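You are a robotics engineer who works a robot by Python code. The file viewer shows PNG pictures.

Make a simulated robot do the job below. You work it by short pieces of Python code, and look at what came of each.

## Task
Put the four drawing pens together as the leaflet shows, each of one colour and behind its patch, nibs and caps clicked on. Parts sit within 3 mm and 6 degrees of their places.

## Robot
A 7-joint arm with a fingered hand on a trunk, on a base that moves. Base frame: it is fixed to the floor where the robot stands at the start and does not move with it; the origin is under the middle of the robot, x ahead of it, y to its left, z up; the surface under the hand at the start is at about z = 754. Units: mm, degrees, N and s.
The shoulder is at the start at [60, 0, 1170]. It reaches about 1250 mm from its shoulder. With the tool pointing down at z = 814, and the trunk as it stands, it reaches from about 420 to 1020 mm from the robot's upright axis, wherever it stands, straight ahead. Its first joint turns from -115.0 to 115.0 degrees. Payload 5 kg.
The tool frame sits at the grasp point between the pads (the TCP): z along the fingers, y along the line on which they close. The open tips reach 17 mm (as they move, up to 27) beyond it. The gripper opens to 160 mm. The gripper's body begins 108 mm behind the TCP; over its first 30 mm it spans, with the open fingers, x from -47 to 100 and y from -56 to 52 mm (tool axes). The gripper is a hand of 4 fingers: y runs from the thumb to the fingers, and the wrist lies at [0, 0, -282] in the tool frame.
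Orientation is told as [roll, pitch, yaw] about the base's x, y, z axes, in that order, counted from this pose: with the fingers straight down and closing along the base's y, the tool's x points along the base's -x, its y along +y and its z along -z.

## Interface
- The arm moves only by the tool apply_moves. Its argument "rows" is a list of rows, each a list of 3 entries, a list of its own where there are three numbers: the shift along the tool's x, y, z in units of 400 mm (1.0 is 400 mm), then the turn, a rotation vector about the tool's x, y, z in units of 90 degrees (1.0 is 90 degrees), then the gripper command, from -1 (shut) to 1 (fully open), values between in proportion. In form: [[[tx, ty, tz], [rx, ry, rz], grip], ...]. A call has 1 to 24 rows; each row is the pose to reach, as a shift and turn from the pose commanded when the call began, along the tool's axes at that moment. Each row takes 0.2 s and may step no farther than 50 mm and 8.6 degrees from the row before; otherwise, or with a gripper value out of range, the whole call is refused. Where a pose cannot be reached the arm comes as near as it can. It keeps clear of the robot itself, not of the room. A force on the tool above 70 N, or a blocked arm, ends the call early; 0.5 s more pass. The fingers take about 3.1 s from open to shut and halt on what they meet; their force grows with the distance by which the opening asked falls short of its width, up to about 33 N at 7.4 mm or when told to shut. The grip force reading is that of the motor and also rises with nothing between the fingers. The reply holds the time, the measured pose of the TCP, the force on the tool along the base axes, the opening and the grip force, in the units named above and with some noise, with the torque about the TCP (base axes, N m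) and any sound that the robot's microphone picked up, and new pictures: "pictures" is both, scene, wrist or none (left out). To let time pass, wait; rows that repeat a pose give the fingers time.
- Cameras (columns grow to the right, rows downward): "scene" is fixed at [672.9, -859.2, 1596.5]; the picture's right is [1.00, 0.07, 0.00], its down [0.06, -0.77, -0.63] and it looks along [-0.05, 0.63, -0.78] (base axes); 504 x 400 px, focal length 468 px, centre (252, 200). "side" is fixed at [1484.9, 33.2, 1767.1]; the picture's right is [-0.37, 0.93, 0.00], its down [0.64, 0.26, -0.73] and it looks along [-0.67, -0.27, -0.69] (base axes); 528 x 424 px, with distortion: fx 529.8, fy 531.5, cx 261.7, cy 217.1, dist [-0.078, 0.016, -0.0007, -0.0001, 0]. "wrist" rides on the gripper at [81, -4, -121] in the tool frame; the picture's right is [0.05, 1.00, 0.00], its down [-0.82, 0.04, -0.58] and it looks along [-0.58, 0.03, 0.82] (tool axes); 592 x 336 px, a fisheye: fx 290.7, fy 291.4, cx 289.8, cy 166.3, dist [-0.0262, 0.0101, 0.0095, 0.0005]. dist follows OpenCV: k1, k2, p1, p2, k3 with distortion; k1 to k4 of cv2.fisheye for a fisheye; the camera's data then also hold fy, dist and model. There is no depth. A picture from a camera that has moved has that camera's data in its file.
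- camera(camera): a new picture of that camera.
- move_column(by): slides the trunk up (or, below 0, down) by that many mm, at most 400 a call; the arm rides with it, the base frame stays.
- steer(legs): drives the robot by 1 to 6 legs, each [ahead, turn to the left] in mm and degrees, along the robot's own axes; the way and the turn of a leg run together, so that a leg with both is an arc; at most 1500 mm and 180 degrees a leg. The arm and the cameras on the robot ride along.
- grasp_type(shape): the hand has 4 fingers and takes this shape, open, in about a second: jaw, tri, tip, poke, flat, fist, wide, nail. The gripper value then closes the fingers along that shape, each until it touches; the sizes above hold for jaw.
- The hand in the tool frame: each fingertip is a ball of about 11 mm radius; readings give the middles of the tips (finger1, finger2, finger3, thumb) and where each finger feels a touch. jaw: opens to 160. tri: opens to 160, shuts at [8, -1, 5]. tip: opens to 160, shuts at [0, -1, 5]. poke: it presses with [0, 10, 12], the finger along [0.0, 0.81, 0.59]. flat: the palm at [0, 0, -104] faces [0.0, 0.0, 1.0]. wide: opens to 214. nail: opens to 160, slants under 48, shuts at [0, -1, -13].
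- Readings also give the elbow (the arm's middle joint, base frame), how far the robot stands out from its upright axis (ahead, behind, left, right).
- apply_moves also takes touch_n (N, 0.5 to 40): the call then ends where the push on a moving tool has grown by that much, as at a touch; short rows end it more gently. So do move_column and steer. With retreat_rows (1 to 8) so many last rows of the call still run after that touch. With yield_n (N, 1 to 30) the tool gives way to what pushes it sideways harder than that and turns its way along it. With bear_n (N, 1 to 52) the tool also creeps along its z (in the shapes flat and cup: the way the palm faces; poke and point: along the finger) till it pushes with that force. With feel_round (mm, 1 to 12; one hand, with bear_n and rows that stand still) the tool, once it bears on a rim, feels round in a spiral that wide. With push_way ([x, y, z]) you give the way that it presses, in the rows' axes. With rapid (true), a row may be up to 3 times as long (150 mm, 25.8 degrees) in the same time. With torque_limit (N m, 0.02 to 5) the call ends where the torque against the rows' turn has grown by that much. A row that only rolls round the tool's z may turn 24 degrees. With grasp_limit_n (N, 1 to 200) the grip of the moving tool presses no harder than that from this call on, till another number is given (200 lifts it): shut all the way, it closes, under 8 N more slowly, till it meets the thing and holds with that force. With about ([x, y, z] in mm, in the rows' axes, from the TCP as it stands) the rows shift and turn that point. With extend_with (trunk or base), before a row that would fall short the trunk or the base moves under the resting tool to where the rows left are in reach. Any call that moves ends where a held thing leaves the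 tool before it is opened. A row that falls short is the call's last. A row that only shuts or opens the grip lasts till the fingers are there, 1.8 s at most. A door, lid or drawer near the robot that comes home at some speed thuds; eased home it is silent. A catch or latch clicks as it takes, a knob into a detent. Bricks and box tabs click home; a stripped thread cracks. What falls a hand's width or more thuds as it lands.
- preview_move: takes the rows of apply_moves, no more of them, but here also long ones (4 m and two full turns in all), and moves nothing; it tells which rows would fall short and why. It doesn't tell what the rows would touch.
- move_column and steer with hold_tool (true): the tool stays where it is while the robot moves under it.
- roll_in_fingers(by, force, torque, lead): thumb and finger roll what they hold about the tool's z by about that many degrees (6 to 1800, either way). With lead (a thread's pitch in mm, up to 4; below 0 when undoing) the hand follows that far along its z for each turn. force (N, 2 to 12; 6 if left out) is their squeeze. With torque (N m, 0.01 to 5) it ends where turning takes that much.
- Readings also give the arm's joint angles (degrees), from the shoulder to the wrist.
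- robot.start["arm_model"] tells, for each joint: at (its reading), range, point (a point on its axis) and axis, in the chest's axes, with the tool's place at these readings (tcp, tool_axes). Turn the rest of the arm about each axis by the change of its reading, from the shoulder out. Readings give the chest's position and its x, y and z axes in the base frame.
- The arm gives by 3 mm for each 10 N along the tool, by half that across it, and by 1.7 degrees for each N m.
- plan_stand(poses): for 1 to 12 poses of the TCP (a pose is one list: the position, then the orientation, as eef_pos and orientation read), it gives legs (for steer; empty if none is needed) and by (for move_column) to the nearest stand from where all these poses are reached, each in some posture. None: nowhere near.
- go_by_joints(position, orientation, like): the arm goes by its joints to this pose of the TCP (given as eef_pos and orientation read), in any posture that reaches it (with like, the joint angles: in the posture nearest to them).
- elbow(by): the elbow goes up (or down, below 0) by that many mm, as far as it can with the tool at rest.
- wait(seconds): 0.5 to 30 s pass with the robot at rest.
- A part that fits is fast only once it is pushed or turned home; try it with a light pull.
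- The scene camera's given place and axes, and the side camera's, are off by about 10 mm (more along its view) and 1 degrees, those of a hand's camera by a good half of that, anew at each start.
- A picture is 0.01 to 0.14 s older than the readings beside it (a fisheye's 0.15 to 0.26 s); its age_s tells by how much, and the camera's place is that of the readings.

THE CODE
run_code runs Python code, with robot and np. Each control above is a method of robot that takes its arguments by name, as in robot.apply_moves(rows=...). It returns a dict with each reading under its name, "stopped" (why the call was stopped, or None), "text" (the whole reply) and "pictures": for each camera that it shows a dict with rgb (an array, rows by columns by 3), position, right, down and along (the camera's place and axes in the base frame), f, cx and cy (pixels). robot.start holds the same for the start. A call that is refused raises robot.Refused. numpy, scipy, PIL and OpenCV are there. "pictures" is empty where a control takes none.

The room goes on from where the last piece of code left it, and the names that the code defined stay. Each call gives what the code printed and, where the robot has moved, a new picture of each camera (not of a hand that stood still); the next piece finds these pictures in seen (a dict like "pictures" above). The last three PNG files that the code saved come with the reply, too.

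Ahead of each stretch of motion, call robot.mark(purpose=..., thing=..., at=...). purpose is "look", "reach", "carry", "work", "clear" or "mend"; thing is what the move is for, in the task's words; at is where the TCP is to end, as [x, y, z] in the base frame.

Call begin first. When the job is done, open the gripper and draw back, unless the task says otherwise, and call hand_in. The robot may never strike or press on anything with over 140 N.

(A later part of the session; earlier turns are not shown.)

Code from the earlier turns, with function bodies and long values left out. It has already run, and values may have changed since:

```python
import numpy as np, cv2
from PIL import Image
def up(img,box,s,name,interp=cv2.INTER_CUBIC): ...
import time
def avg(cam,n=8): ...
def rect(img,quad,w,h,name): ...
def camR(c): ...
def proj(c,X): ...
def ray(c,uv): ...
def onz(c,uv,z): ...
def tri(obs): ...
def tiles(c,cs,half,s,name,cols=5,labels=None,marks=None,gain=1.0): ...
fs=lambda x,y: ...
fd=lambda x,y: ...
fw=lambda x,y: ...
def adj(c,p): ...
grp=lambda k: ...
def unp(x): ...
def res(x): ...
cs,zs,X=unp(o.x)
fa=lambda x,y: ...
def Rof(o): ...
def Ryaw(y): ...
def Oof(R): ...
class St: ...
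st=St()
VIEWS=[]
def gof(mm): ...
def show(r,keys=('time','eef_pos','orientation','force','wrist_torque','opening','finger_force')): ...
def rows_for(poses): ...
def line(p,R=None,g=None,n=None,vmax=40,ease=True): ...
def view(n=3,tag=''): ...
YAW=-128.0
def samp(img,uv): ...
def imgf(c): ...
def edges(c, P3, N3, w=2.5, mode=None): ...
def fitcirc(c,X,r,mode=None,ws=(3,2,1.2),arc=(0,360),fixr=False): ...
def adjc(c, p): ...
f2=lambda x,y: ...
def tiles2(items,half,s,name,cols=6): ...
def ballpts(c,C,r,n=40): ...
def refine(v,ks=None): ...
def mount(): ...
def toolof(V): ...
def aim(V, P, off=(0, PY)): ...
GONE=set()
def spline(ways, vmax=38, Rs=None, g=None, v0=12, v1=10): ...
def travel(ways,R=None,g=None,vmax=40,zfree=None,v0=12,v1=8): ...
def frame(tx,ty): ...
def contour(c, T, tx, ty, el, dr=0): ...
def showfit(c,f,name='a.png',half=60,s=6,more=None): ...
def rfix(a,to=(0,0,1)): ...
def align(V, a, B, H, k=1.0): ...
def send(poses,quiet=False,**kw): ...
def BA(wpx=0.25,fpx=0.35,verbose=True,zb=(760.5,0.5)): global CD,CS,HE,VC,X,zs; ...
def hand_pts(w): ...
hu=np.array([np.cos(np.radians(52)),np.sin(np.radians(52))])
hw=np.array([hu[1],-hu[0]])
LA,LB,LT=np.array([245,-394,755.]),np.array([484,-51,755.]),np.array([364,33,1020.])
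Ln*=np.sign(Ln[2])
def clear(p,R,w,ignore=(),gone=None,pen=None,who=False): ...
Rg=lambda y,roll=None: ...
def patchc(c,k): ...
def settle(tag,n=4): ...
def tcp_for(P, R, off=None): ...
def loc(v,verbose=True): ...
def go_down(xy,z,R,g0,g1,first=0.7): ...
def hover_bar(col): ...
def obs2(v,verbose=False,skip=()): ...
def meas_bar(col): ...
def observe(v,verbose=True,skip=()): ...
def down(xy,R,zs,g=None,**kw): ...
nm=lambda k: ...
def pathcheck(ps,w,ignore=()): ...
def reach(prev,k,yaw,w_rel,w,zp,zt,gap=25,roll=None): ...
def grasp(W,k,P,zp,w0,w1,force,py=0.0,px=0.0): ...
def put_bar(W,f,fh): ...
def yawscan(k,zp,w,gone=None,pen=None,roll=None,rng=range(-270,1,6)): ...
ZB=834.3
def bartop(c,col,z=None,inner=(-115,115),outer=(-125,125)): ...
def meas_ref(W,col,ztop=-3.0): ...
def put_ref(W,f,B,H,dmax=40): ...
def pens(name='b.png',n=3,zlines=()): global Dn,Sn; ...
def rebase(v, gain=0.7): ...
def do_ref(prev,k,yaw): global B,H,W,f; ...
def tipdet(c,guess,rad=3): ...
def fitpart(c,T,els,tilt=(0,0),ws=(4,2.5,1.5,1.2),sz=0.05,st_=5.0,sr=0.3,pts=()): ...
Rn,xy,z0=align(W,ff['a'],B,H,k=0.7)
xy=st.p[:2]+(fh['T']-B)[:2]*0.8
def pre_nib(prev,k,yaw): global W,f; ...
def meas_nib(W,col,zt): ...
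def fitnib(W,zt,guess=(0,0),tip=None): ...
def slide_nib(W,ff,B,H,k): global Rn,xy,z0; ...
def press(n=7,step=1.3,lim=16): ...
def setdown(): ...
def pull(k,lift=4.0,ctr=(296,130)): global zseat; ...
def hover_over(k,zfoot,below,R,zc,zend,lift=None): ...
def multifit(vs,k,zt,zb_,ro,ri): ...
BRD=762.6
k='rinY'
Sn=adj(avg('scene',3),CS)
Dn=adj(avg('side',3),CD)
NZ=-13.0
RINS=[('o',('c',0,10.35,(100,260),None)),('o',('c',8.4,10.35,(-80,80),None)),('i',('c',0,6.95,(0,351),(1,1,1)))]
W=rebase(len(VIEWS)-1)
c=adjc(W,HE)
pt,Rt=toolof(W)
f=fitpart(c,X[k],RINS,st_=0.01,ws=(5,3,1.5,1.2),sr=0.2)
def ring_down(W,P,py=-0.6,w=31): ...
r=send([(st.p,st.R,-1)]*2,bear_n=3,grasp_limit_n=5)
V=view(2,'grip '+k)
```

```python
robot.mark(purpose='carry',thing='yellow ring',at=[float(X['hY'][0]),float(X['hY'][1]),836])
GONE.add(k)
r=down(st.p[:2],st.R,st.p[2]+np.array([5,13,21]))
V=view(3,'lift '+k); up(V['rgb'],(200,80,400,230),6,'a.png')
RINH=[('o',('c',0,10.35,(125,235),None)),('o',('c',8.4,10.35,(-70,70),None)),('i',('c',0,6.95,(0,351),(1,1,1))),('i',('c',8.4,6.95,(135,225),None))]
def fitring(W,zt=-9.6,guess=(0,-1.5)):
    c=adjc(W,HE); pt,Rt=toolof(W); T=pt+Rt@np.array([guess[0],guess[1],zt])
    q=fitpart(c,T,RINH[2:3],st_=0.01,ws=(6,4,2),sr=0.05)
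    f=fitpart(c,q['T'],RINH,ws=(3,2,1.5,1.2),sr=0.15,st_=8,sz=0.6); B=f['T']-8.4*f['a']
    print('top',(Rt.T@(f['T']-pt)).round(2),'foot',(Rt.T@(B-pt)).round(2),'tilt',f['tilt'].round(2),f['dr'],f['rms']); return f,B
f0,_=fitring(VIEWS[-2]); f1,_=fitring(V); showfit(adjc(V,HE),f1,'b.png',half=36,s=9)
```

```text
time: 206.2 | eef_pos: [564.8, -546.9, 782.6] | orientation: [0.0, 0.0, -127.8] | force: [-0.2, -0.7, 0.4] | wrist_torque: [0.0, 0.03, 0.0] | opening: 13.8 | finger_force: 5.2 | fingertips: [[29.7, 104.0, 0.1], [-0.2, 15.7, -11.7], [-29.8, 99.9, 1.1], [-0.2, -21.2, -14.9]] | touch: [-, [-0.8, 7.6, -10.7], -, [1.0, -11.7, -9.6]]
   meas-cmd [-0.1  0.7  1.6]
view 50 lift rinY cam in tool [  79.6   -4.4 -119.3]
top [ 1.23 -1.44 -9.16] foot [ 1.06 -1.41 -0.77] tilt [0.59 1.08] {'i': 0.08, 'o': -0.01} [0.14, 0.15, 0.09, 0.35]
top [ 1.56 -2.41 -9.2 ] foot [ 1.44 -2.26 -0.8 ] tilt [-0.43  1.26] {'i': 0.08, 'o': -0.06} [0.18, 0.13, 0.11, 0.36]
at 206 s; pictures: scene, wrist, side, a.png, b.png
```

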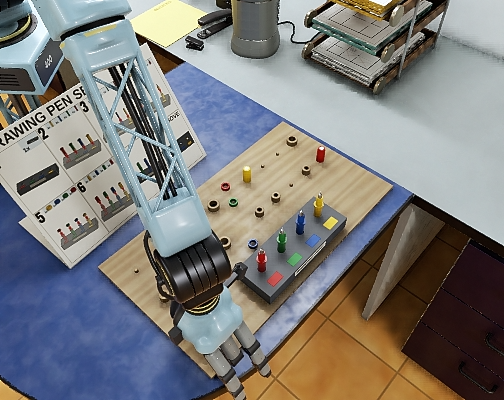

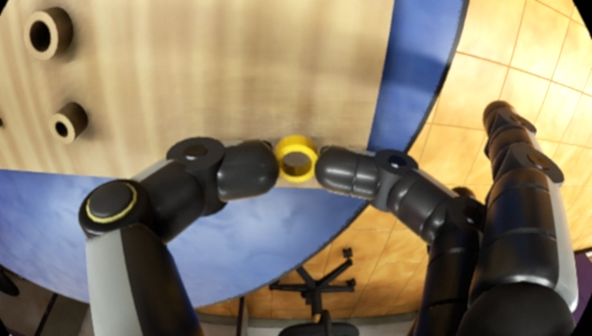

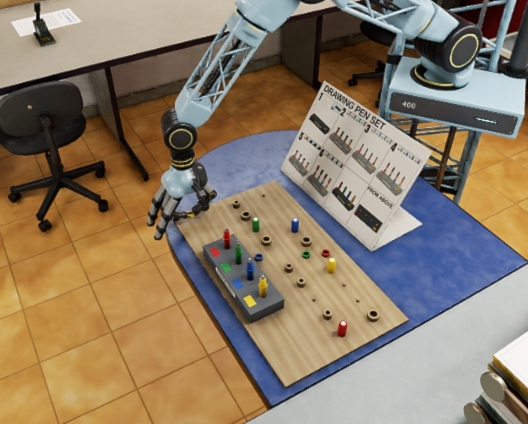

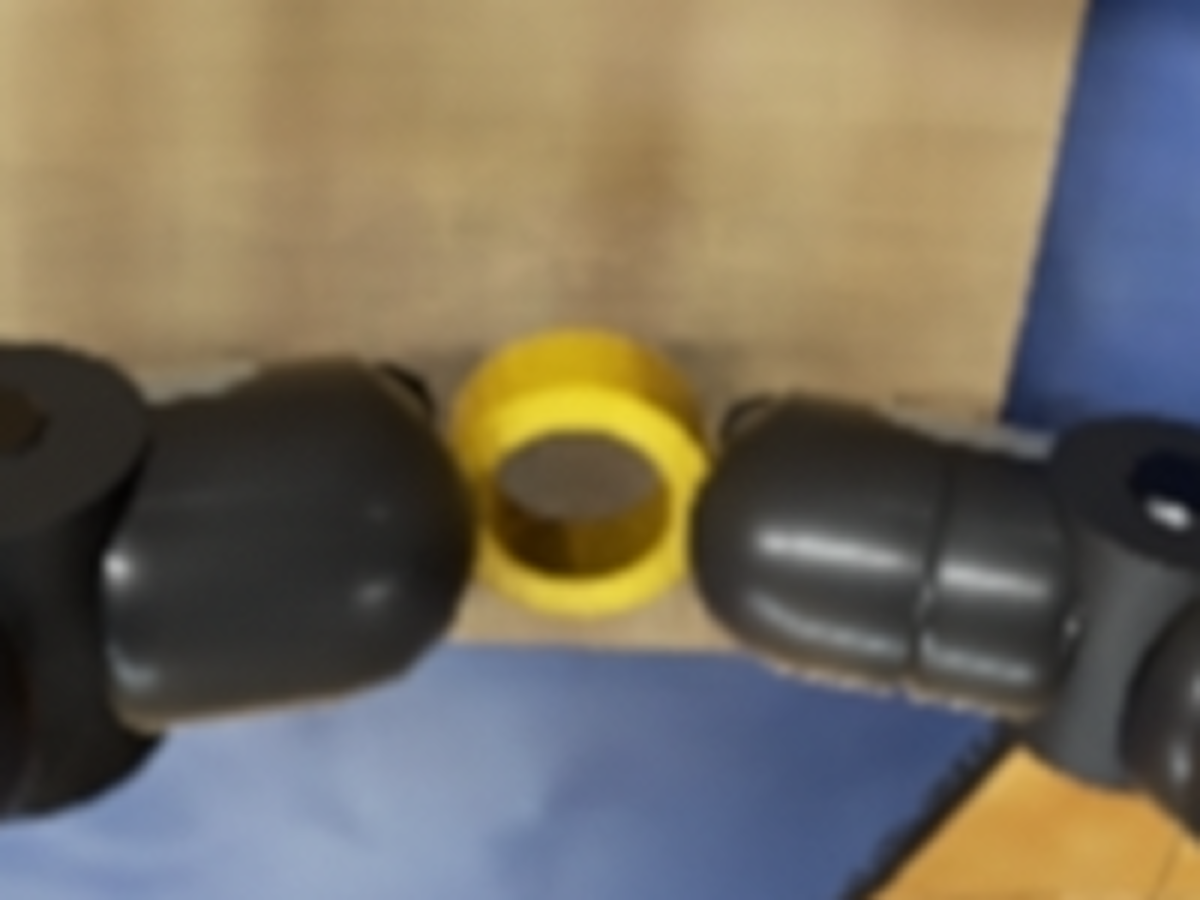

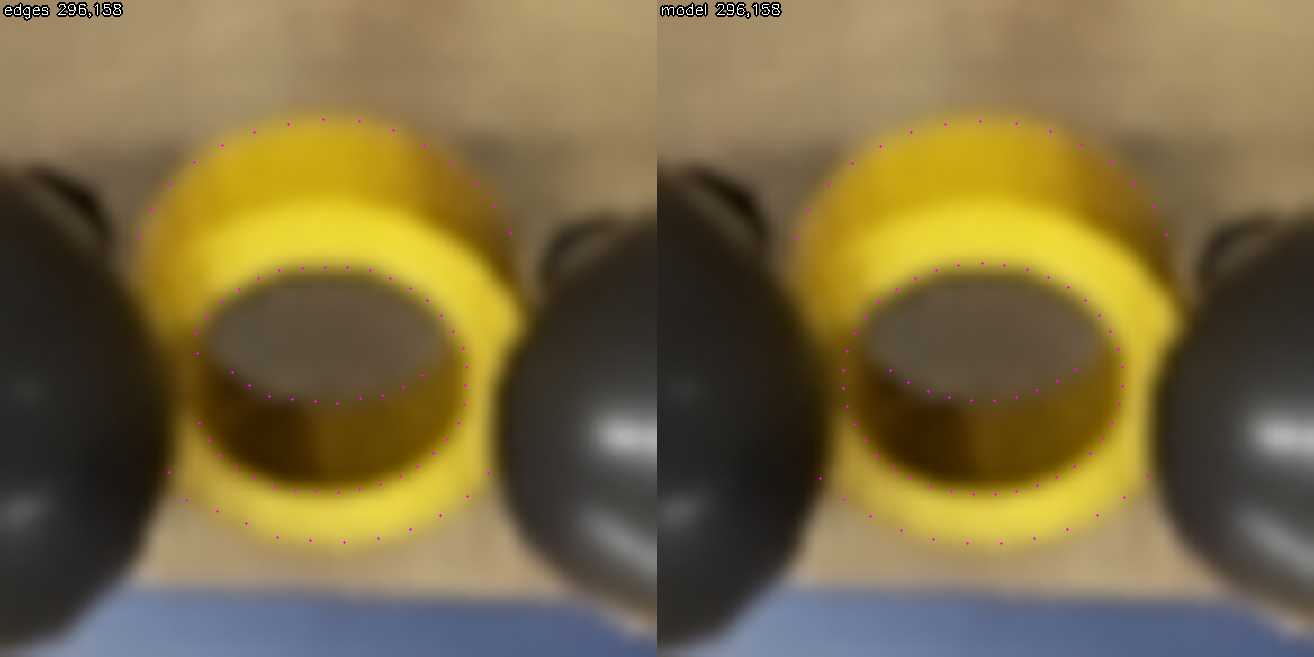

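```python
def hand_pts_nail(w,droop=(0,0.5,1)):
    def cap(a,b,ra,rb,n=7): return [(*(np.array(a)+(np.array(b)-a)*t),ra+(rb-ra)*t) for t in np.linspace(0,1,n)]
    h=w/2; P=[]
    P+=cap((0,h+10,-12),(0,h+34,-19),11,13)+cap((0,h+34,-19),(0,h+58,-52),13,15)+cap((0,h+58,-52),(0,35,-110),15,16)
    P+=cap((0,-h-14,-14),(0,-h-38,-20),13,15)+cap((0,-h-38,-20),(0,-h-60,-58),15,19)+cap((0,-h-60,-58),(0,-40,-115),19,19)
    for x in (30,-30):
        for d in droop: P+=cap((x,125-30*d,-15+20*d),(x,35,-110),11.5,16,12)
    P+=[(81,-4,-121,28),(0,0,-130,60)]
    return np.array(P)
hand_pts_tip=hand_pts; hand_pts=hand_pts_nail
RR=Rg(YAW,0)
def hover_ring(k,R=None,zc=908,lift=None,B=(1.4,-2.0)):
    R=RR if R is None else R
    h=X['h'+k[3]]; ph=np.array([h[0],h[1],884.0])-R@np.array([B[0],B[1],-0.8])+[1.0,-0.7,0]
    ps=travel([[*st.p[:2],zc],[*ph[:2],zc],ph],R,zfree=(60 if lift is None else lift,8),v0=16)
    d=pathcheck(ps,16,('h'+k[3],k)); print('rows',len(ps),'clearance',d); assert d[0]>3
    send(ps); V=settle('hover '+k); v=len(VIEWS)-1; obs2(v); return rebase(v)
ZS=858.0
def penaxis(W,col,cone=True):
    c=adjc(W,HE); h=X['h'+col]
    els=[('fl',('c',ZS-ZB,10.15,(45,105),None)),('fl',('c',ZS-ZB,10.15,(-105,-45),None)),('fn',('c',ZS-ZB,10.15,(-35,35),None)),('b',('s',38,56,8.0,1,None)),('b',('s',38,56,8.0,-1,None))]
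    if cone: els+=[('cone',('c',0,4.75,(-75,75),None)),('sl',('s',1,6,6.6,1,None)),('sl',('s',1,6,6.6,-1,None))]
    return fitpart(c,[h[0],h[1],ZS],els,ws=(4,2.5,1.5,1.2),sr=0.12,st_=1.5)
W=hover_ring(k); c=adjc(W,HE)
ff,B=fitring(W,-9.3,(1.5,-2.3)); fp=penaxis(W,'Y'); print('sleeve top-hole',(fp['T']-X['hY']).round(2),fp['tilt'].round(2),fp['dr'],fp['rms'],'axis at holder',(fp['T']-fp['a']*(ZS-798.3)-X['hY']).round(2),'target-foot',(fp['T']-B).round(2))
tiles2([(c,(296,140),'',None),(c,(296,140),'model',np.vstack([ff['m'],fp['m']]))],55,6,'a.png')
```

```text
rows 15 clearance (34.0, 'penR', [659.0, -406.0, 908.0])
time: 209.8 | eef_pos: [761.1, -253.6, 882.3] | orientation: [0.0, 0.0, -127.8] | force: [-0.1, 0.5, -0.2] | wrist_torque: [-0.01, 0.01, -0.01] | opening: 13.7 | finger_force: 5.2 | fingertips: [[30.2, 101.4, 1.6], [-0.2, 15.7, -11.7], [-30.4, 99.8, 1.8], [-0.2, -21.2, -14.9]] | touch: [-, [0.4, 7.9, -11.1], -, [0.6, -12.5, -9.0]]
   meas-cmd [ 0.8  1.2 -0.9]
view 51 hover rinY cam in tool [  80.1   -3.9 -121.3]
marks ['pR', 'pG', 'pY']
loc 3 marks corr [-0.31  0.32 -0.75  0.02  0.01 -0.01] tool-cmd [-0.38  0.67  0.28]
top [ 1.78 -2.13 -9.19] foot [ 1.62 -1.66 -0.81] tilt [-1.84  2.9 ] {'i': -0.02, 'o': 0.04} [0.17, 0.35, 0.07, 0.46]
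sleeve top-hole [-0.47 -0.35 59.68] [-0.6  -0.71] {'b': 0.06, 'cone': -0.12, 'fl': 0.11, 'fn': -0.09, 'sl': 0.45} [0.26, 0.14, 0.09, 0.05, 0.27, 0.18, 0.03, 0.06] axis at holder [ 0.15  0.4  -0.01] target-foot [ -1.49  -0.28 -26.26]
at 210 s; pictures: scene, wrist, side, a.png
```

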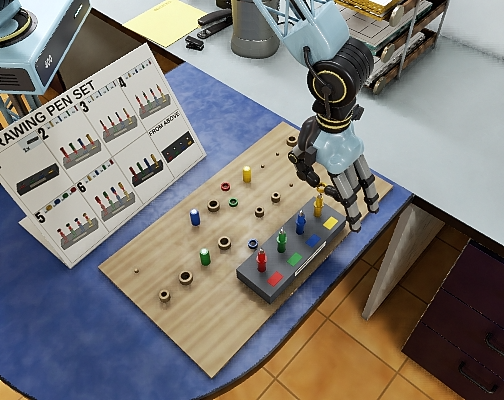

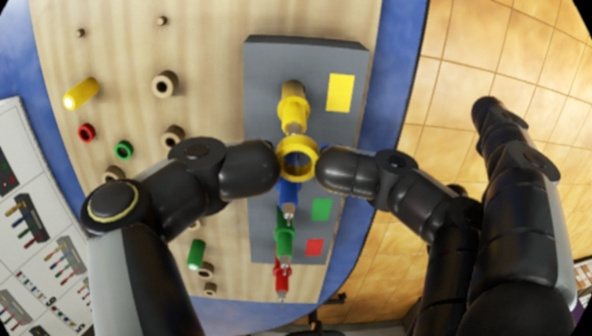

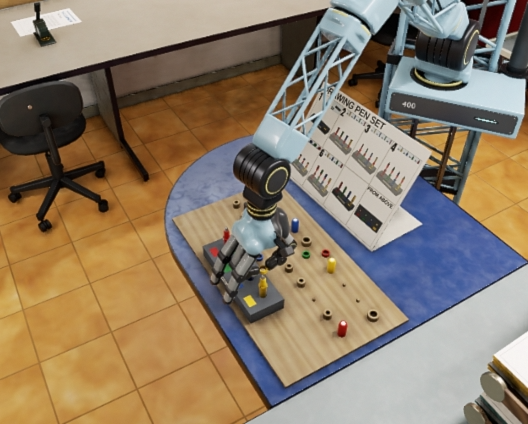

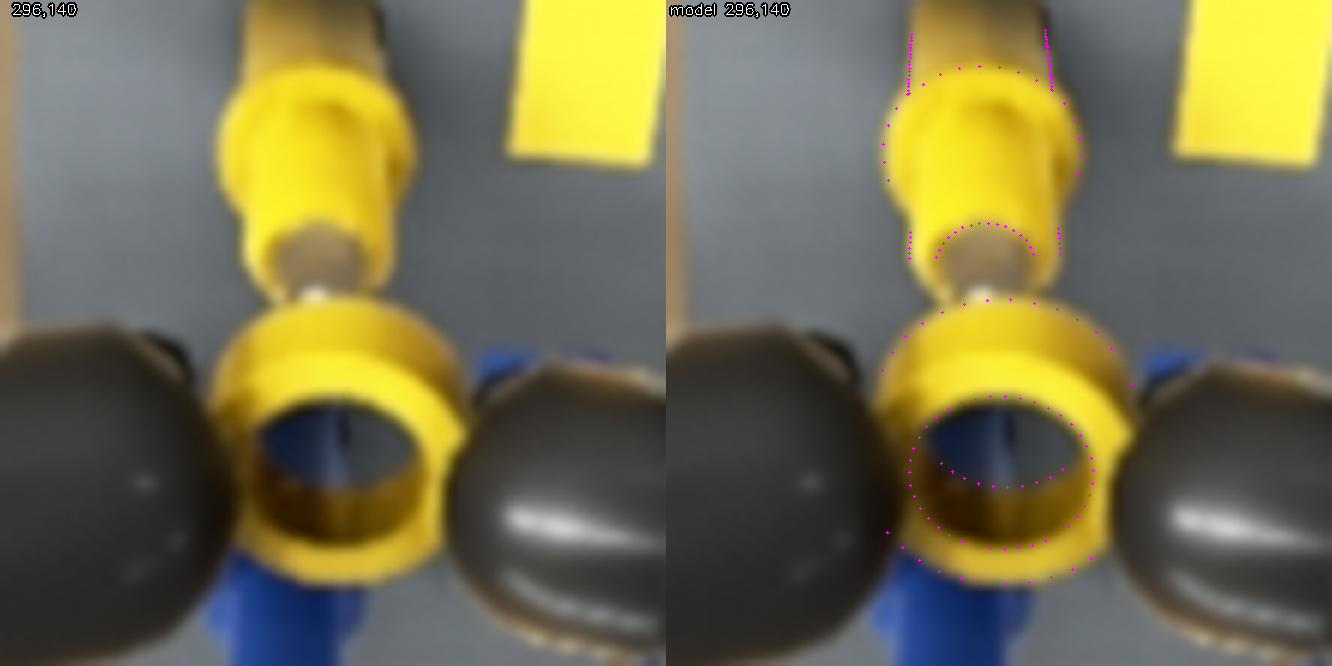

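```python
def put_ring(W,ff,B,fp,kt=0.5):
    global xy,Rn,z0
    a=ff['a']; M=B+3*a; H=fp['T']-3*fp['a']
    Rn,xy,z0=align(W,a,M,H,k=kt); z0+=6; print(Oof(Rn).round(1),(xy-st.p[:2]).round(1),z0)
    r=down(xy,Rn,[z0+21,z0+16,z0+11,z0+6,z0+2.5,z0,z0-2.5,z0-5.5,z0-9.5,z0-14,z0-18.5,z0-22,z0-24,z0-26],touch_n=2.5)
    print('depth',z0-r['eef_pos'][2]); return z0-r['eef_pos'][2]
d=put_ring(W,ff,B,fp)
V=view(2,'on '+k); up(V['rgb'],(200,70,400,230),6,'a.png')
```

```text
[  -1.6    0.6 -128. ] [-1.4 -0.3] 856.8512107178641
time: 213.9 | eef_pos: [758.1, -255.1, 834.0] | orientation: [-1.7, 0.7, -127.9] | force: [-0.1, 0.3, 1.4] | wrist_torque: [-0.02, 0.04, 0.0] | opening: 14.4 | finger_force: 5.0 | fingertips: [[30.2, 101.4, 1.6], [-0.2, 15.7, -11.7], [-30.4, 99.8, 1.8], [-0.2, -21.2, -14.9]] | touch: [-, [0.4, 7.5, -11.5], -, [1.5, -11.7, -10.6]] | stopped in row 14: the force on the tool changed by as much as was asked; the commanded pose now lies on the row's line, as far along as the tool got
   meas-cmd [-0.8  0.   0. ]
depth 22.85121071786409
view 52 on rinY cam in tool [  82.2   -5.  -120.1]
at 214 s; pictures: scene, wrist, side, a.png
```

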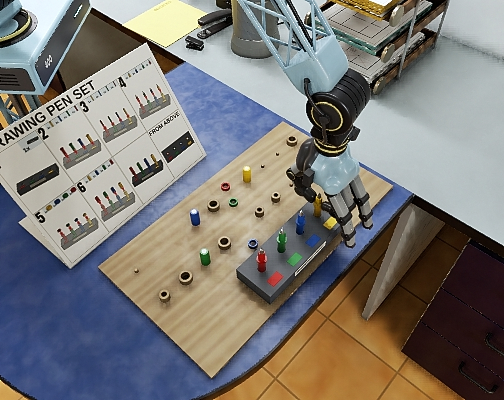

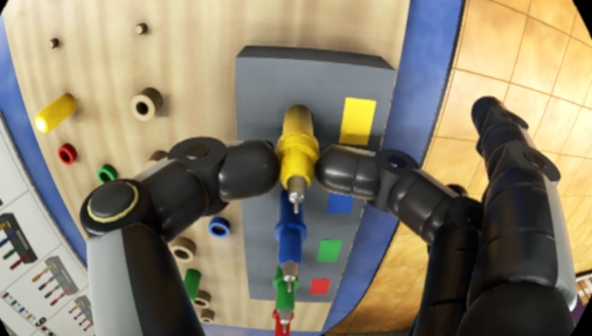

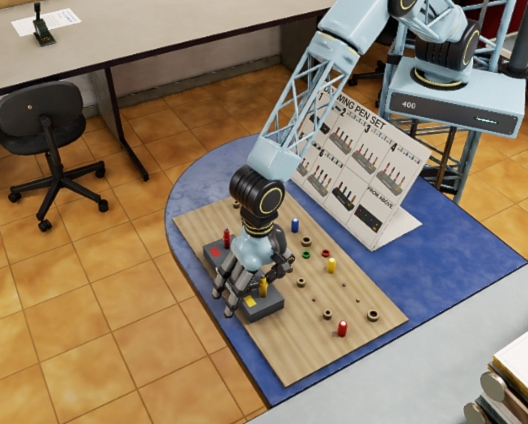

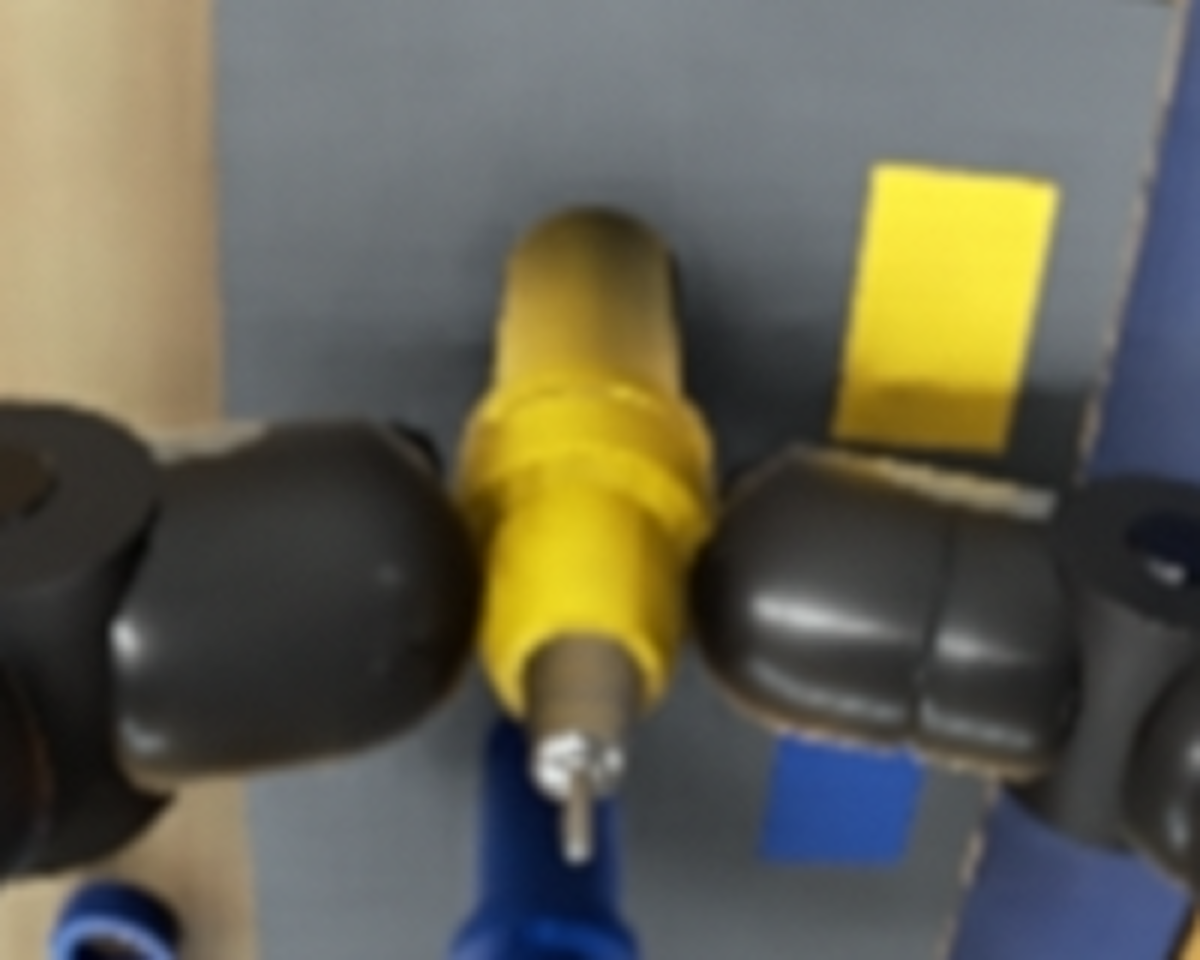

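```python
V=VIEWS[47]; c=adjc(V,HE); pt,Rt=toolof(V); o=Rt.T@(c['position']-pt)
for nm_,uv,xs in (('thumb IP',(172.3,150.7),(11,13,15)),('thumb MCP',(98,207),(13,15,17)),('finger DIP',(416.7,165.7),(9,11,13)),('finger PIP',(483,220),(10,12,14)),('idle DIP',(540,129),(39,41,43)),('idle PIP',(548,167),(40,42,44))):
    d=Rt.T@ray(c,uv)[0]; print(nm_,[(o+d*(x-o[0])/d[0]).round(0).tolist() for x in xs])
def overlay(cc,H):
    return np.vstack([ballpts(cc,pt+Rt@h[:3],h[3],14) for h in H])
H=hand_pts_nail(34,droop=(0,))[:-2]
tiles2([(c,(296,168),'',overlay(c,H[::3]))],290,2,'a.png')
tiles2([(cc,proj(cc,pt+Rt@[0,25,-30])[0],'',overlay(cc,H[::3])) for cc in (Sn,Dn)],55,7,'b.png')
print(np.linalg.norm(VIEWS[47]['eef']-pt))
```

```text
thumb IP [[11.0, -57.0, -16.0], [13.0, -55.0, -19.0], [15.0, -54.0, -22.0]]
thumb MCP [[13.0, -73.0, -56.0], [15.0, -71.0, -57.0], [17.0, -69.0, -59.0]]
finger DIP [[9.0, 52.0, -17.0], [11.0, 50.0, -20.0], [13.0, 48.0, -23.0]]
finger PIP [[10.0, 70.0, -53.0], [12.0, 67.0, -55.0], [14.0, 65.0, -57.0]]
idle DIP [[39.0, 114.0, -24.0], [41.0, 108.0, -29.0], [43.0, 101.0, -33.0]]
idle PIP [[40.0, 83.0, -58.0], [42.0, 78.0, -61.0], [44.0, 73.0, -64.0]]
3.2365114449591093
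at 214 s; pictures: a.png, b.png
```

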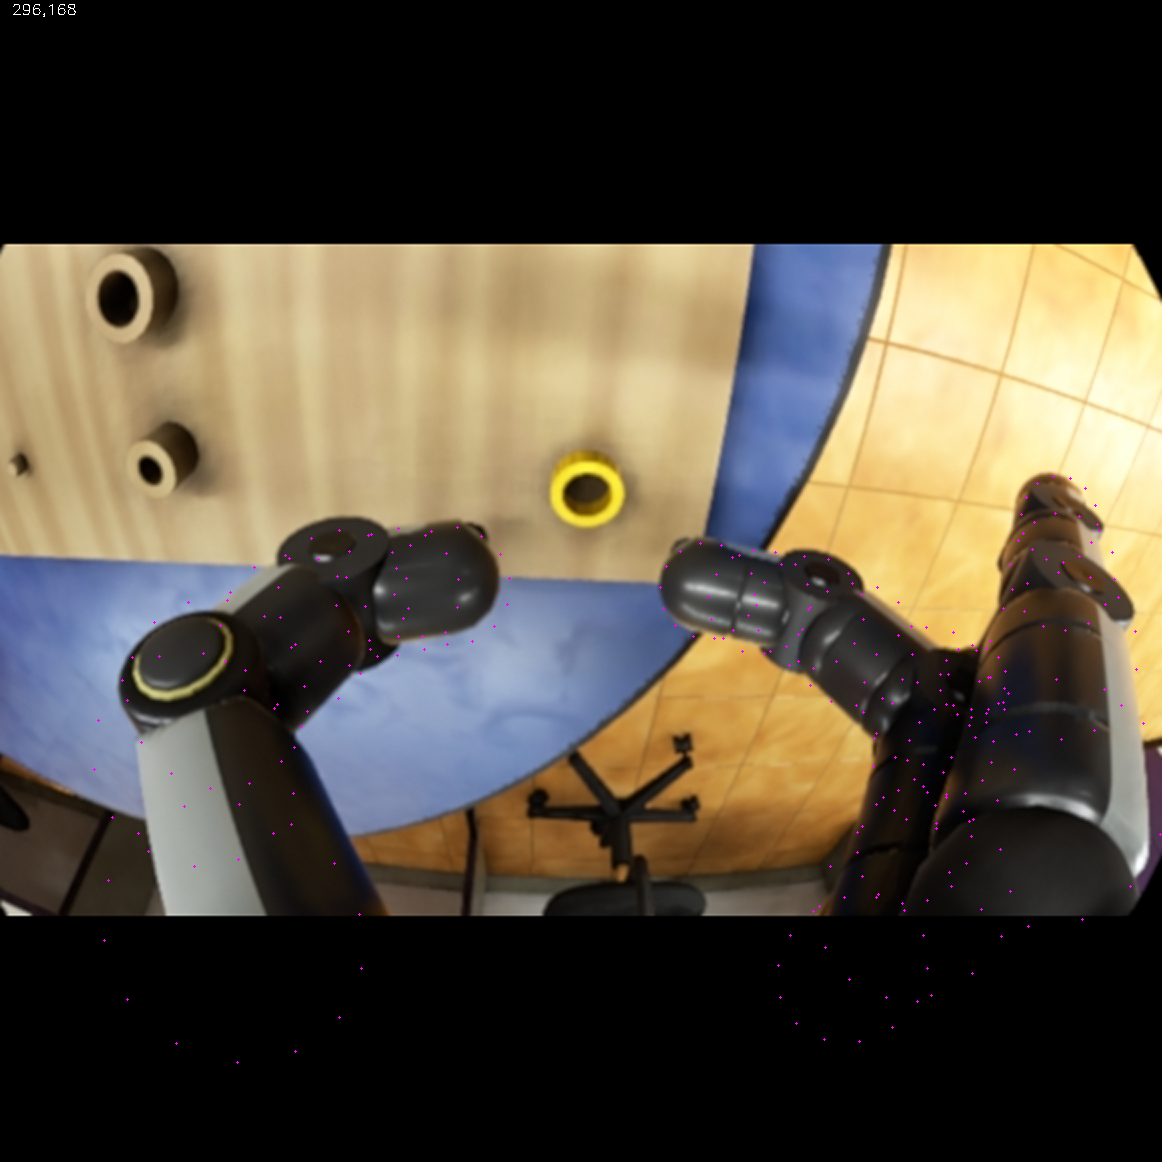

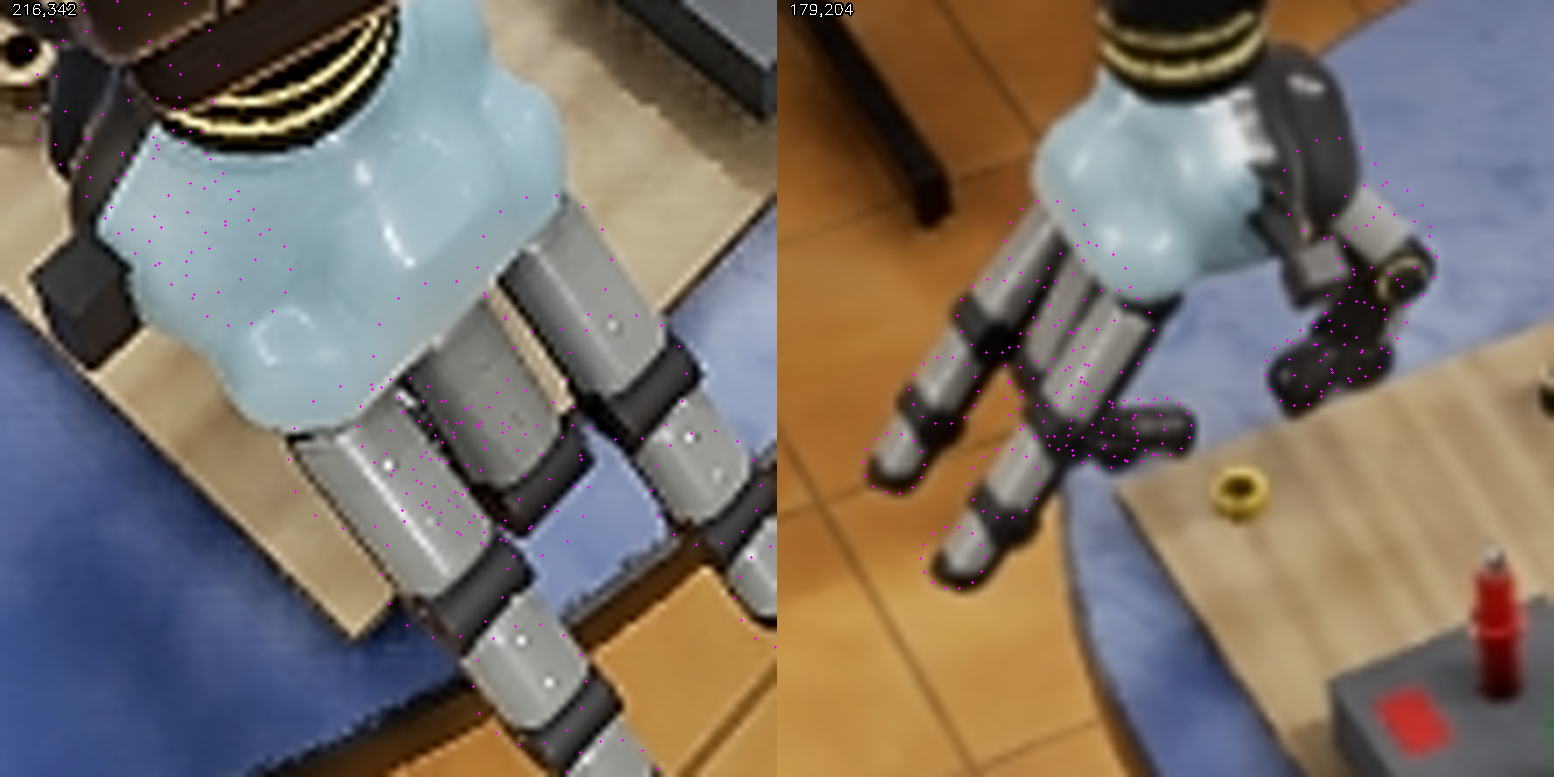

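```python
DIM={'bar':11,'ref':5,'nib':7.5,'rin':10.5,'cap':10}
def hand_pts_nail(w,droop=(0,0.5,1)):
    def cap(a,b,ra,rb,n=6): return [(*(np.array(a)+(np.array(b)-a)*t),ra+(rb-ra)*t) for t in np.linspace(0,1,n)]
    h=w/2; P=[]
    P+=cap((0,h+10,-12),(0,h+34,-20),11,13)+cap((0,h+34,-20),(0,h+52,-55),13,14.5)+cap((0,h+52,-55),(0,35,-110),14.5,15)
    P+=cap((0,-h-14,-14),(0,-h-37,-19),13,15.5)+cap((0,-h-37,-19),(0,-h-54,-57),15.5,17)+cap((0,-h-54,-57),(0,-40,-115),17,18)
    for x in (30,-30):
        for d in droop: P+=cap((x,125-27*d,-15+17*d),(x,33,-110),11.5,15,12)
    P+=[(81,-4,-121,28),(0,0,-130,60)]
    return np.array(P)
hand_pts=hand_pts_nail
HP={}
def clearN(p,R,w,ignore=(),gone=None,droop=(0,0.5,1)):
    gone=GONE if gone is None else gone
    if (w,droop) not in HP: HP[(w,droop)]=hand_pts_nail(w,droop)
    H=HP[(w,droop)]; C=p+H[:,:3]@R.T; rr=H[:,3]; D={}
    def cyl(xy,r,z): return (np.hypot(np.maximum(np.linalg.norm(C[:,:2]-xy,axis=1)-r,0),np.maximum(C[:,2]-z,0))-rr).min()
    for k_ in X:
        if k_[:3] in DIM and k_ not in ignore:
            if k_ not in gone: D[k_]=cyl(X[k_][:2],DIM[k_[:3]],X[k_][2])
            if k_[:3] in('bar','ref'): D['col'+k_]=cyl(X[k_][:2],14.3 if k_[:3]=='bar' else 10.6,778.5)
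            if k_[:3]=='nib': D['peg'+k_]=cyl(X[k_][:2],4,772)
    for k_ in 'RGBY': D['pen'+k_]=min(cyl(X['h'+k_][:2],11,843),cyl(X['h'+k_][:2],7.5,866),cyl(X['h'+k_][:2],2.5,875))
    q=C[:,:2]-(X['hG'][:2]+X['hB'][:2])/2; a=np.maximum(np.abs(q@hu)-126,0); b=np.maximum(np.abs(q@hw-8.3)-45.4,0)
    D['holder']=(np.sqrt(a*a+b*b+np.maximum(C[:,2]-798.5,0)**2)-rr).min(); D['leaflet']=((C-LA)@Ln-rr).min()
    k_=min(D,key=D.get); return round(float(D[k_]),1),k_
def Rl(yaw,roll=0,pitch=0): return Rof([roll,pitch,yaw])
def ring_tcp(k,R,w=30):
    # tip balls' middle over the ring, the lower ball on the board
    m=R@np.array([0,-1,-13.0]); low=min((R@np.array([0,w/2+10,-12]))[2]-11,(R@np.array([0,-w/2-14,-14]))[2]-13)
    return np.r_[X[k][:2]-m[:2],762.3-low]
def search(k,gone,yaws,rolls=(0,),pitches=(0,),top=6):
    out=[]
    for y in yaws:
        for ro in rolls:
            for pi in pitches:
                R=Rl(y,ro,pi); p=ring_tcp(k,R); idle=min((p+R@np.array([x,125,-15]))[2]-11.5 for x in(30,-30))-762.3
                if idle<1: continue
                d=min(clearN(p+[0,0,dz],R,30,(k,),gone) for dz in (0,15,35,60)); out.append((d[0],d[1],y,ro,pi))
    out.sort(key=lambda a:-a[0]); return out[:top]
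for kk,g_ in (('rinR',()),('rinR',('rinG',)),('rinG',()),('rinG',('rinR',)),('rinG',('rinR','rinB')),('rinB',()),('rinB',('rinR','rinG'))):
    print(kk,g_,search(kk,GONE|set(g_),range(-300,60,2),top=8))
```

```text
rinR () [(2.6, 'colrefB', -100, 0, 0), (0.4, 'rinG', -130, 0, 0), (0.1, 'colrefB', -128, 0, 0), (-0.5, 'colrefR', -102, 0, 0), (-0.8, 'rinG', -132, 0, 0), (-1.0, 'rinG', -174, 0, 0), (-1.2, 'colbarG', -176, 0, 0), (-1.5, 'colrefB', -98, 0, 0)]
rinR ('rinG',) [(5.8, 'colbarG', -166, 0, 0), (5.1, 'colbarY', -164, 0, 0), (4.8, 'colbarG', -168, 0, 0), (4.2, 'colbarY', -162, 0, 0), (3.9, 'colrefR', -132, 0, 0), (3.7, 'colbarG', -170, 0, 0), (3.7, 'colrefB', -130, 0, 0), (3.0, 'colrefR', -160, 0, 0)]
rinG () [(0.0, 'capY', -182, 0, 0), (-0.8, 'rinR', 48, 0, 0), (-1.1, 'rinR', -128, 0, 0), (-1.7, 'colrefR', -126, 0, 0), (-1.8, 'capY', -184, 0, 0), (-1.8, 'rinR', 46, 0, 0), (-2.2, 'colrefR', 50, 0, 0), (-2.3, 'rinR', -130, 0, 0)]
rinG ('rinR',) [(13.0, 'colrefR', 32, 0, 0), (12.1, 'capY', 30, 0, 0), (11.2, 'colrefR', 34, 0, 0), (9.6, 'capY', 28, 0, 0), (9.4, 'colrefR', 36, 0, 0), (7.7, 'colrefR', 38, 0, 0), (7.1, 'capY', 26, 0, 0), (5.9, 'colrefR', 40, 0, 0)]
rinG ('rinR', 'rinB') [(13.0, 'colrefR', 32, 0, 0), (12.1, 'capY', 30, 0, 0), (11.2, 'colrefR', 34, 0, 0), (9.6, 'capY', 28, 0, 0), (9.4, 'colrefR', 36, 0, 0), (7.7, 'colrefR', 38, 0, 0), (7.1, 'capY', 26, 0, 0), (5.9, 'colrefR', 40, 0, 0)]
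rinB () [(-5.9, 'capG', -236, 0, 0), (-6.9, 'holder', -238, 0, 0), (-8.6, 'holder', -240, 0, 0), (-8.6, 'holder', -16, 0, 0), (-9.6, 'capG', -234, 0, 0), (-9.9, 'colrefR', -18, 0, 0), (-10.4, 'holder', -220, 0, 0), (-10.4, 'holder', -14, 0, 0)]
rinB ('rinR', 'rinG') [(-5.9, 'capG', -236, 0, 0), (-6.9, 'holder', -238, 0, 0), (-8.6, 'holder', -240, 0, 0), (-8.6, 'holder', -16, 0, 0), (-9.6, 'capG', -234, 0, 0), (-9.9, 'colrefR', -18, 0, 0), (-10.4, 'holder', -220, 0, 0), (-10.4, 'holder', -14, 0, 0)]
at 214 s; pictures: none, as the robot has not moved
```

```python
def search(k,gone,yaws,rolls=(0,),pitches=(0,),top=6,droop=(0,0.5,1),w=29):
    out=[]
    for y in yaws:
        best=None
        for ro in rolls:
            for pi in pitches:
                R=Rl(y,ro,pi); p=ring_tcp(k,R,w); idle=min((p+R@np.array([x,125,-15]))[2]-11.5 for x in(30,-30))-762.3
                if idle<1: continue
                d=min([clearN(p+[0,0,dz],R,w,(k,),gone,(0,0.2)) for dz in (0,15,40)]+([clearN(p+[0,0,dz],R,18,(k,),gone,droop) for dz in (2,25)] if droop else []))
                if best is None or d[0]>best[0]: best=(d[0],d[1],y,ro,pi)
        if best: out.append(best)
    out.sort(key=lambda a:-a[0]); return out[:top]
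t=time.time()
for kk,g_ in (('rinR',()),('rinG',()),('rinB',())):
    print(kk,g_,search(kk,GONE|set(g_),range(-300,60,3),(0,2,4),(-16,-12,-8,-4,0,4,8,12,16),top=8),round(time.time()-t))
import matplotlib
def mapimg(name,hands=()):
    s=2.2; im=np.full((1300,1300,3),255,np.uint8); tp=lambda p:(int((p[0]-330)*s),int((30-p[1])*s))
    M=(X['hG'][:2]+X['hB'][:2])/2
    cv2.polylines(im,[np.array([tp(M+hu*a+hw*b) for a,b in((-126,-37),(126,-37),(126,54),(-126,54))])],True,(0,0,0),2)
    cv2.polylines(im,[np.array([tp(X[c_]) for c_ in('c1','c2','c3','c4')])],True,(150,100,50),2); cv2.line(im,tp(LA),tp(LB),(0,0,0),3)
    col=dict(R=(220,0,0),G=(0,160,0),B=(0,0,220),Y=(220,190,0))
    for k_ in X:
        if k_[:3] in('bar','ref','nib'): cv2.circle(im,tp(X[k_]),int({'bar':14,'ref':10.5,'nib':4}[k_[:3]]*s),(150,100,50),-1)
        if k_[:3] in('rin','cap') and k_ not in GONE: cv2.circle(im,tp(X[k_]),int(10*s),col[k_[3]],-1 if k_[:3]=='cap' else 4)
        if k_[0]=='h': cv2.circle(im,tp(X[k_]),int(10*s),col[k_[1]],-1)
    for p,R,H in hands:
        for h in H:
            q=p+R@h[:3]
            if q[2]-h[3]<803: cv2.circle(im,tp(q),int(h[3]*s),(255,0,255) if q[2]-h[3]<779 else (170,170,170),1)
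    Image.fromarray(im).save(name)
mapimg('a.png')
```

```text
rinR () [(3.6, 'colrefR', -132, 4, -12), (3.5, 'capY', -270, 4, -16), (3.2, 'leaflet', -273, 4, -16), (2.9, 'colrefB', -129, 4, 8), (2.9, 'colrefB', -99, 4, -12), (2.7, 'colbarG', -177, 4, -16), (2.7, 'colbarG', -174, 4, 0), (2.3, 'rinG', -171, 4, 12)] 16
rinG () [(2.3, 'colrefR', 45, 4, -16), (1.5, 'rinR', 42, 4, -16), (1.3, 'capY', -186, 4, 16), (1.3, 'rinR', -183, 2, 8), (0.6, 'rinR', 39, 4, -16), (0.3, 'holder', -126, 2, 8), (0.2, 'colrefR', 48, 2, -12), (-0.0, 'rinR', 15, 4, -8)] 32
rinB () [(-4.2, 'capG', -237, 4, 8), (-4.7, 'holder', -240, 4, 16), (-5.0, 'colrefR', -30, 4, 4), (-5.5, 'holder', -15, 4, -16), (-6.7, 'colrefB', -33, 4, 0), (-6.9, 'colrefR', -18, 4, -8), (-7.0, 'colrefR', -27, 4, 4), (-7.4, 'holder', -243, 4, 16)] 47
Traceback (most recent call last):
  File "code73", line 16, in <module>
    import matplotlib
ModuleNotFoundError: No module named 'matplotlib'
at 214 s; pictures: none, as the robot has not moved
```

```python
def mapimg(name,hands=(),org=(430,-60),s=3.2):
    im=np.full((1300,1300,3),255,np.uint8); tp=lambda p:(int((p[0]-org[0])*s),int((org[1]-p[1])*s))
    M=(X['hG'][:2]+X['hB'][:2])/2
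    cv2.polylines(im,[np.array([tp(M+hu*a+hw*b) for a,b in((-126,-37),(126,-37),(126,54),(-126,54))])],True,(0,0,0),2)
    cv2.polylines(im,[np.array([tp(X[c_]) for c_ in('c1','c2','c3','c4')])],True,(150,100,50),2); cv2.line(im,tp(LA),tp(LB),(0,0,0),3)
    col=dict(R=(220,0,0),G=(0,160,0),B=(0,0,220),Y=(220,190,0))
    for k_ in X:
        if k_[:3] in('bar','ref','nib'): cv2.circle(im,tp(X[k_]),int({'bar':14,'ref':10.5,'nib':4}[k_[:3]]*s),(150,100,50),-1)
        if k_[:3] in('rin','cap') and k_ not in GONE: cv2.circle(im,tp(X[k_]),int(10*s),col[k_[3]],-1 if k_[:3]=='cap' else 4)
        if k_[0]=='h': cv2.circle(im,tp(X[k_]),int(10*s),col[k_[1]],-1)
    for p,R,H in hands:
        for h in H:
            q=p+R@h[:3]
            if q[2]-h[3]<803: cv2.circle(im,tp(q),int(h[3]*s),(255,0,255) if q[2]-h[3]<779 else (170,170,170),1)
    Image.fromarray(im).save(name)
g2=GONE|{'rinR','rinG'}
print('nail, idle fingers up',search('rinB',g2,list(range(-260,-195,2))+list(range(-50,0,2)),(0,2,4,6),(-20,-16,-12,-8,-4,0,4,8,12,16,20),top=10,droop=None))
print('nail R',search('rinR',GONE,list(range(-180,-90,1)),(0,2,4),(-8,-4,0,4,8),top=10,droop=None))
def hand_pts_tip2(w,droop):
    def cap(a,b,ra,rb,n=6): return [(*(np.array(a)+(np.array(b)-a)*t),ra+(rb-ra)*t) for t in np.linspace(0,1,n)]
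    h=w/2; P=[]
    P+=cap((0,h+10.5,5.5),(0,h+30,-9),11,13)+cap((0,h+30,-9),(0,h+46,-45),13,14.5)+cap((0,h+46,-45),(0,35,-110),14.5,15)
    P+=cap((0,-h-13,3.5),(0,-h-27,-17),13,15.5)+cap((0,-h-27,-17),(0,-h-52,-52),15.5,17)+cap((0,-h-52,-52),(0,-40,-115),17,18)
    for x in (30,-30):
        for d in droop: P+=cap((x,125-30*d,-15+20*d),(x,33,-110),11.5,15,12)
    return np.array(P+[(81,-4,-121,28),(0,0,-130,60)])
HP[(101,(0,0.2))]=hand_pts_tip2(29,(0,0.2)); HP[(102,(0,.5,1))]=hand_pts_tip2(18,(0,.5,1))
out=[]
for y in range(-300,60,2):
    for pi in (-16,-8,0,8,16):
        R=Rl(y,0,pi); p=np.r_[X['rinB'][:2]-(R@[0,0,4.5])[:2],781]
        out.append((min(clearN(p+[0,0,dz],R,101,('rinB',),g2,(0,0.2)) for dz in (0,20)),clearN(p,R,102,('rinB',),g2,(0,.5,1)),y,pi))
out.sort(key=lambda a:-a[0][0]); print('tip',out[:12])
R=Rl(-100,0,0); R2=Rl(-30,4,4)
mapimg('a.png',[(ring_tcp('rinR',R),R,hand_pts_nail(29)),(ring_tcp('rinB',R2),R2,hand_pts_nail(29))])
```

```text
nail, idle fingers up [(5.8, 'capG', -202, 6, 20), (5.7, 'holder', -204, 6, 16), (5.2, 'holder', -200, 6, 20), (3.5, 'holder', -198, 6, 20), (3.1, 'capG', -206, 6, 16), (1.9, 'holder', -196, 6, 20), (1.6, 'holder', -24, 6, -12), (0.6, 'capG', -208, 6, 16), (0.6, 'holder', -22, 2, -12), (0.4, 'penG', -30, 6, 4)]
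nail R [(7.9, 'colrefB', -103, 4, -8), (7.4, 'colrefB', -102, 4, -8), (5.8, 'colrefB', -104, 4, -8), (5.6, 'colrefB', -101, 4, -8), (4.4, 'rinG', -130, 4, -8), (4.3, 'rinG', -129, 4, 0), (4.3, 'colrefB', -128, 4, 4), (4.1, 'colrefB', -127, 4, 8), (3.9, 'rinG', -131, 4, -8), (3.8, 'colrefB', -105, 4, 0)]
tip [((8.7, 'capG'), (-11.1, 'holder'), -208, 8), ((8.6, 'capG'), (-11.8, 'holder'), -204, 16), ((8.4, 'holder'), (-11.8, 'holder'), -206, 8), ((7.6, 'colrefB'), (-11.6, 'colrefR'), -22, -16), ((7.5, 'holder'), (-11.8, 'holder'), -202, 16), ((7.2, 'holder'), (-11.8, 'holder'), -204, 8), ((6.5, 'holder'), (-9.8, 'colrefR'), -20, -16), ((6.0, 'holder'), (-11.8, 'holder'), -200, 16), ((5.8, 'capG'), (-9.7, 'holder'), -210, 8), ((5.5, 'holder'), (-11.8, 'holder'), -202, 8), ((5.4, 'capG'), (-11.8, 'holder'), -206, 16), ((5.2, 'holder'), (-8.1, 'colrefR'), -22, -8)]
at 214 s; pictures: a.png
```

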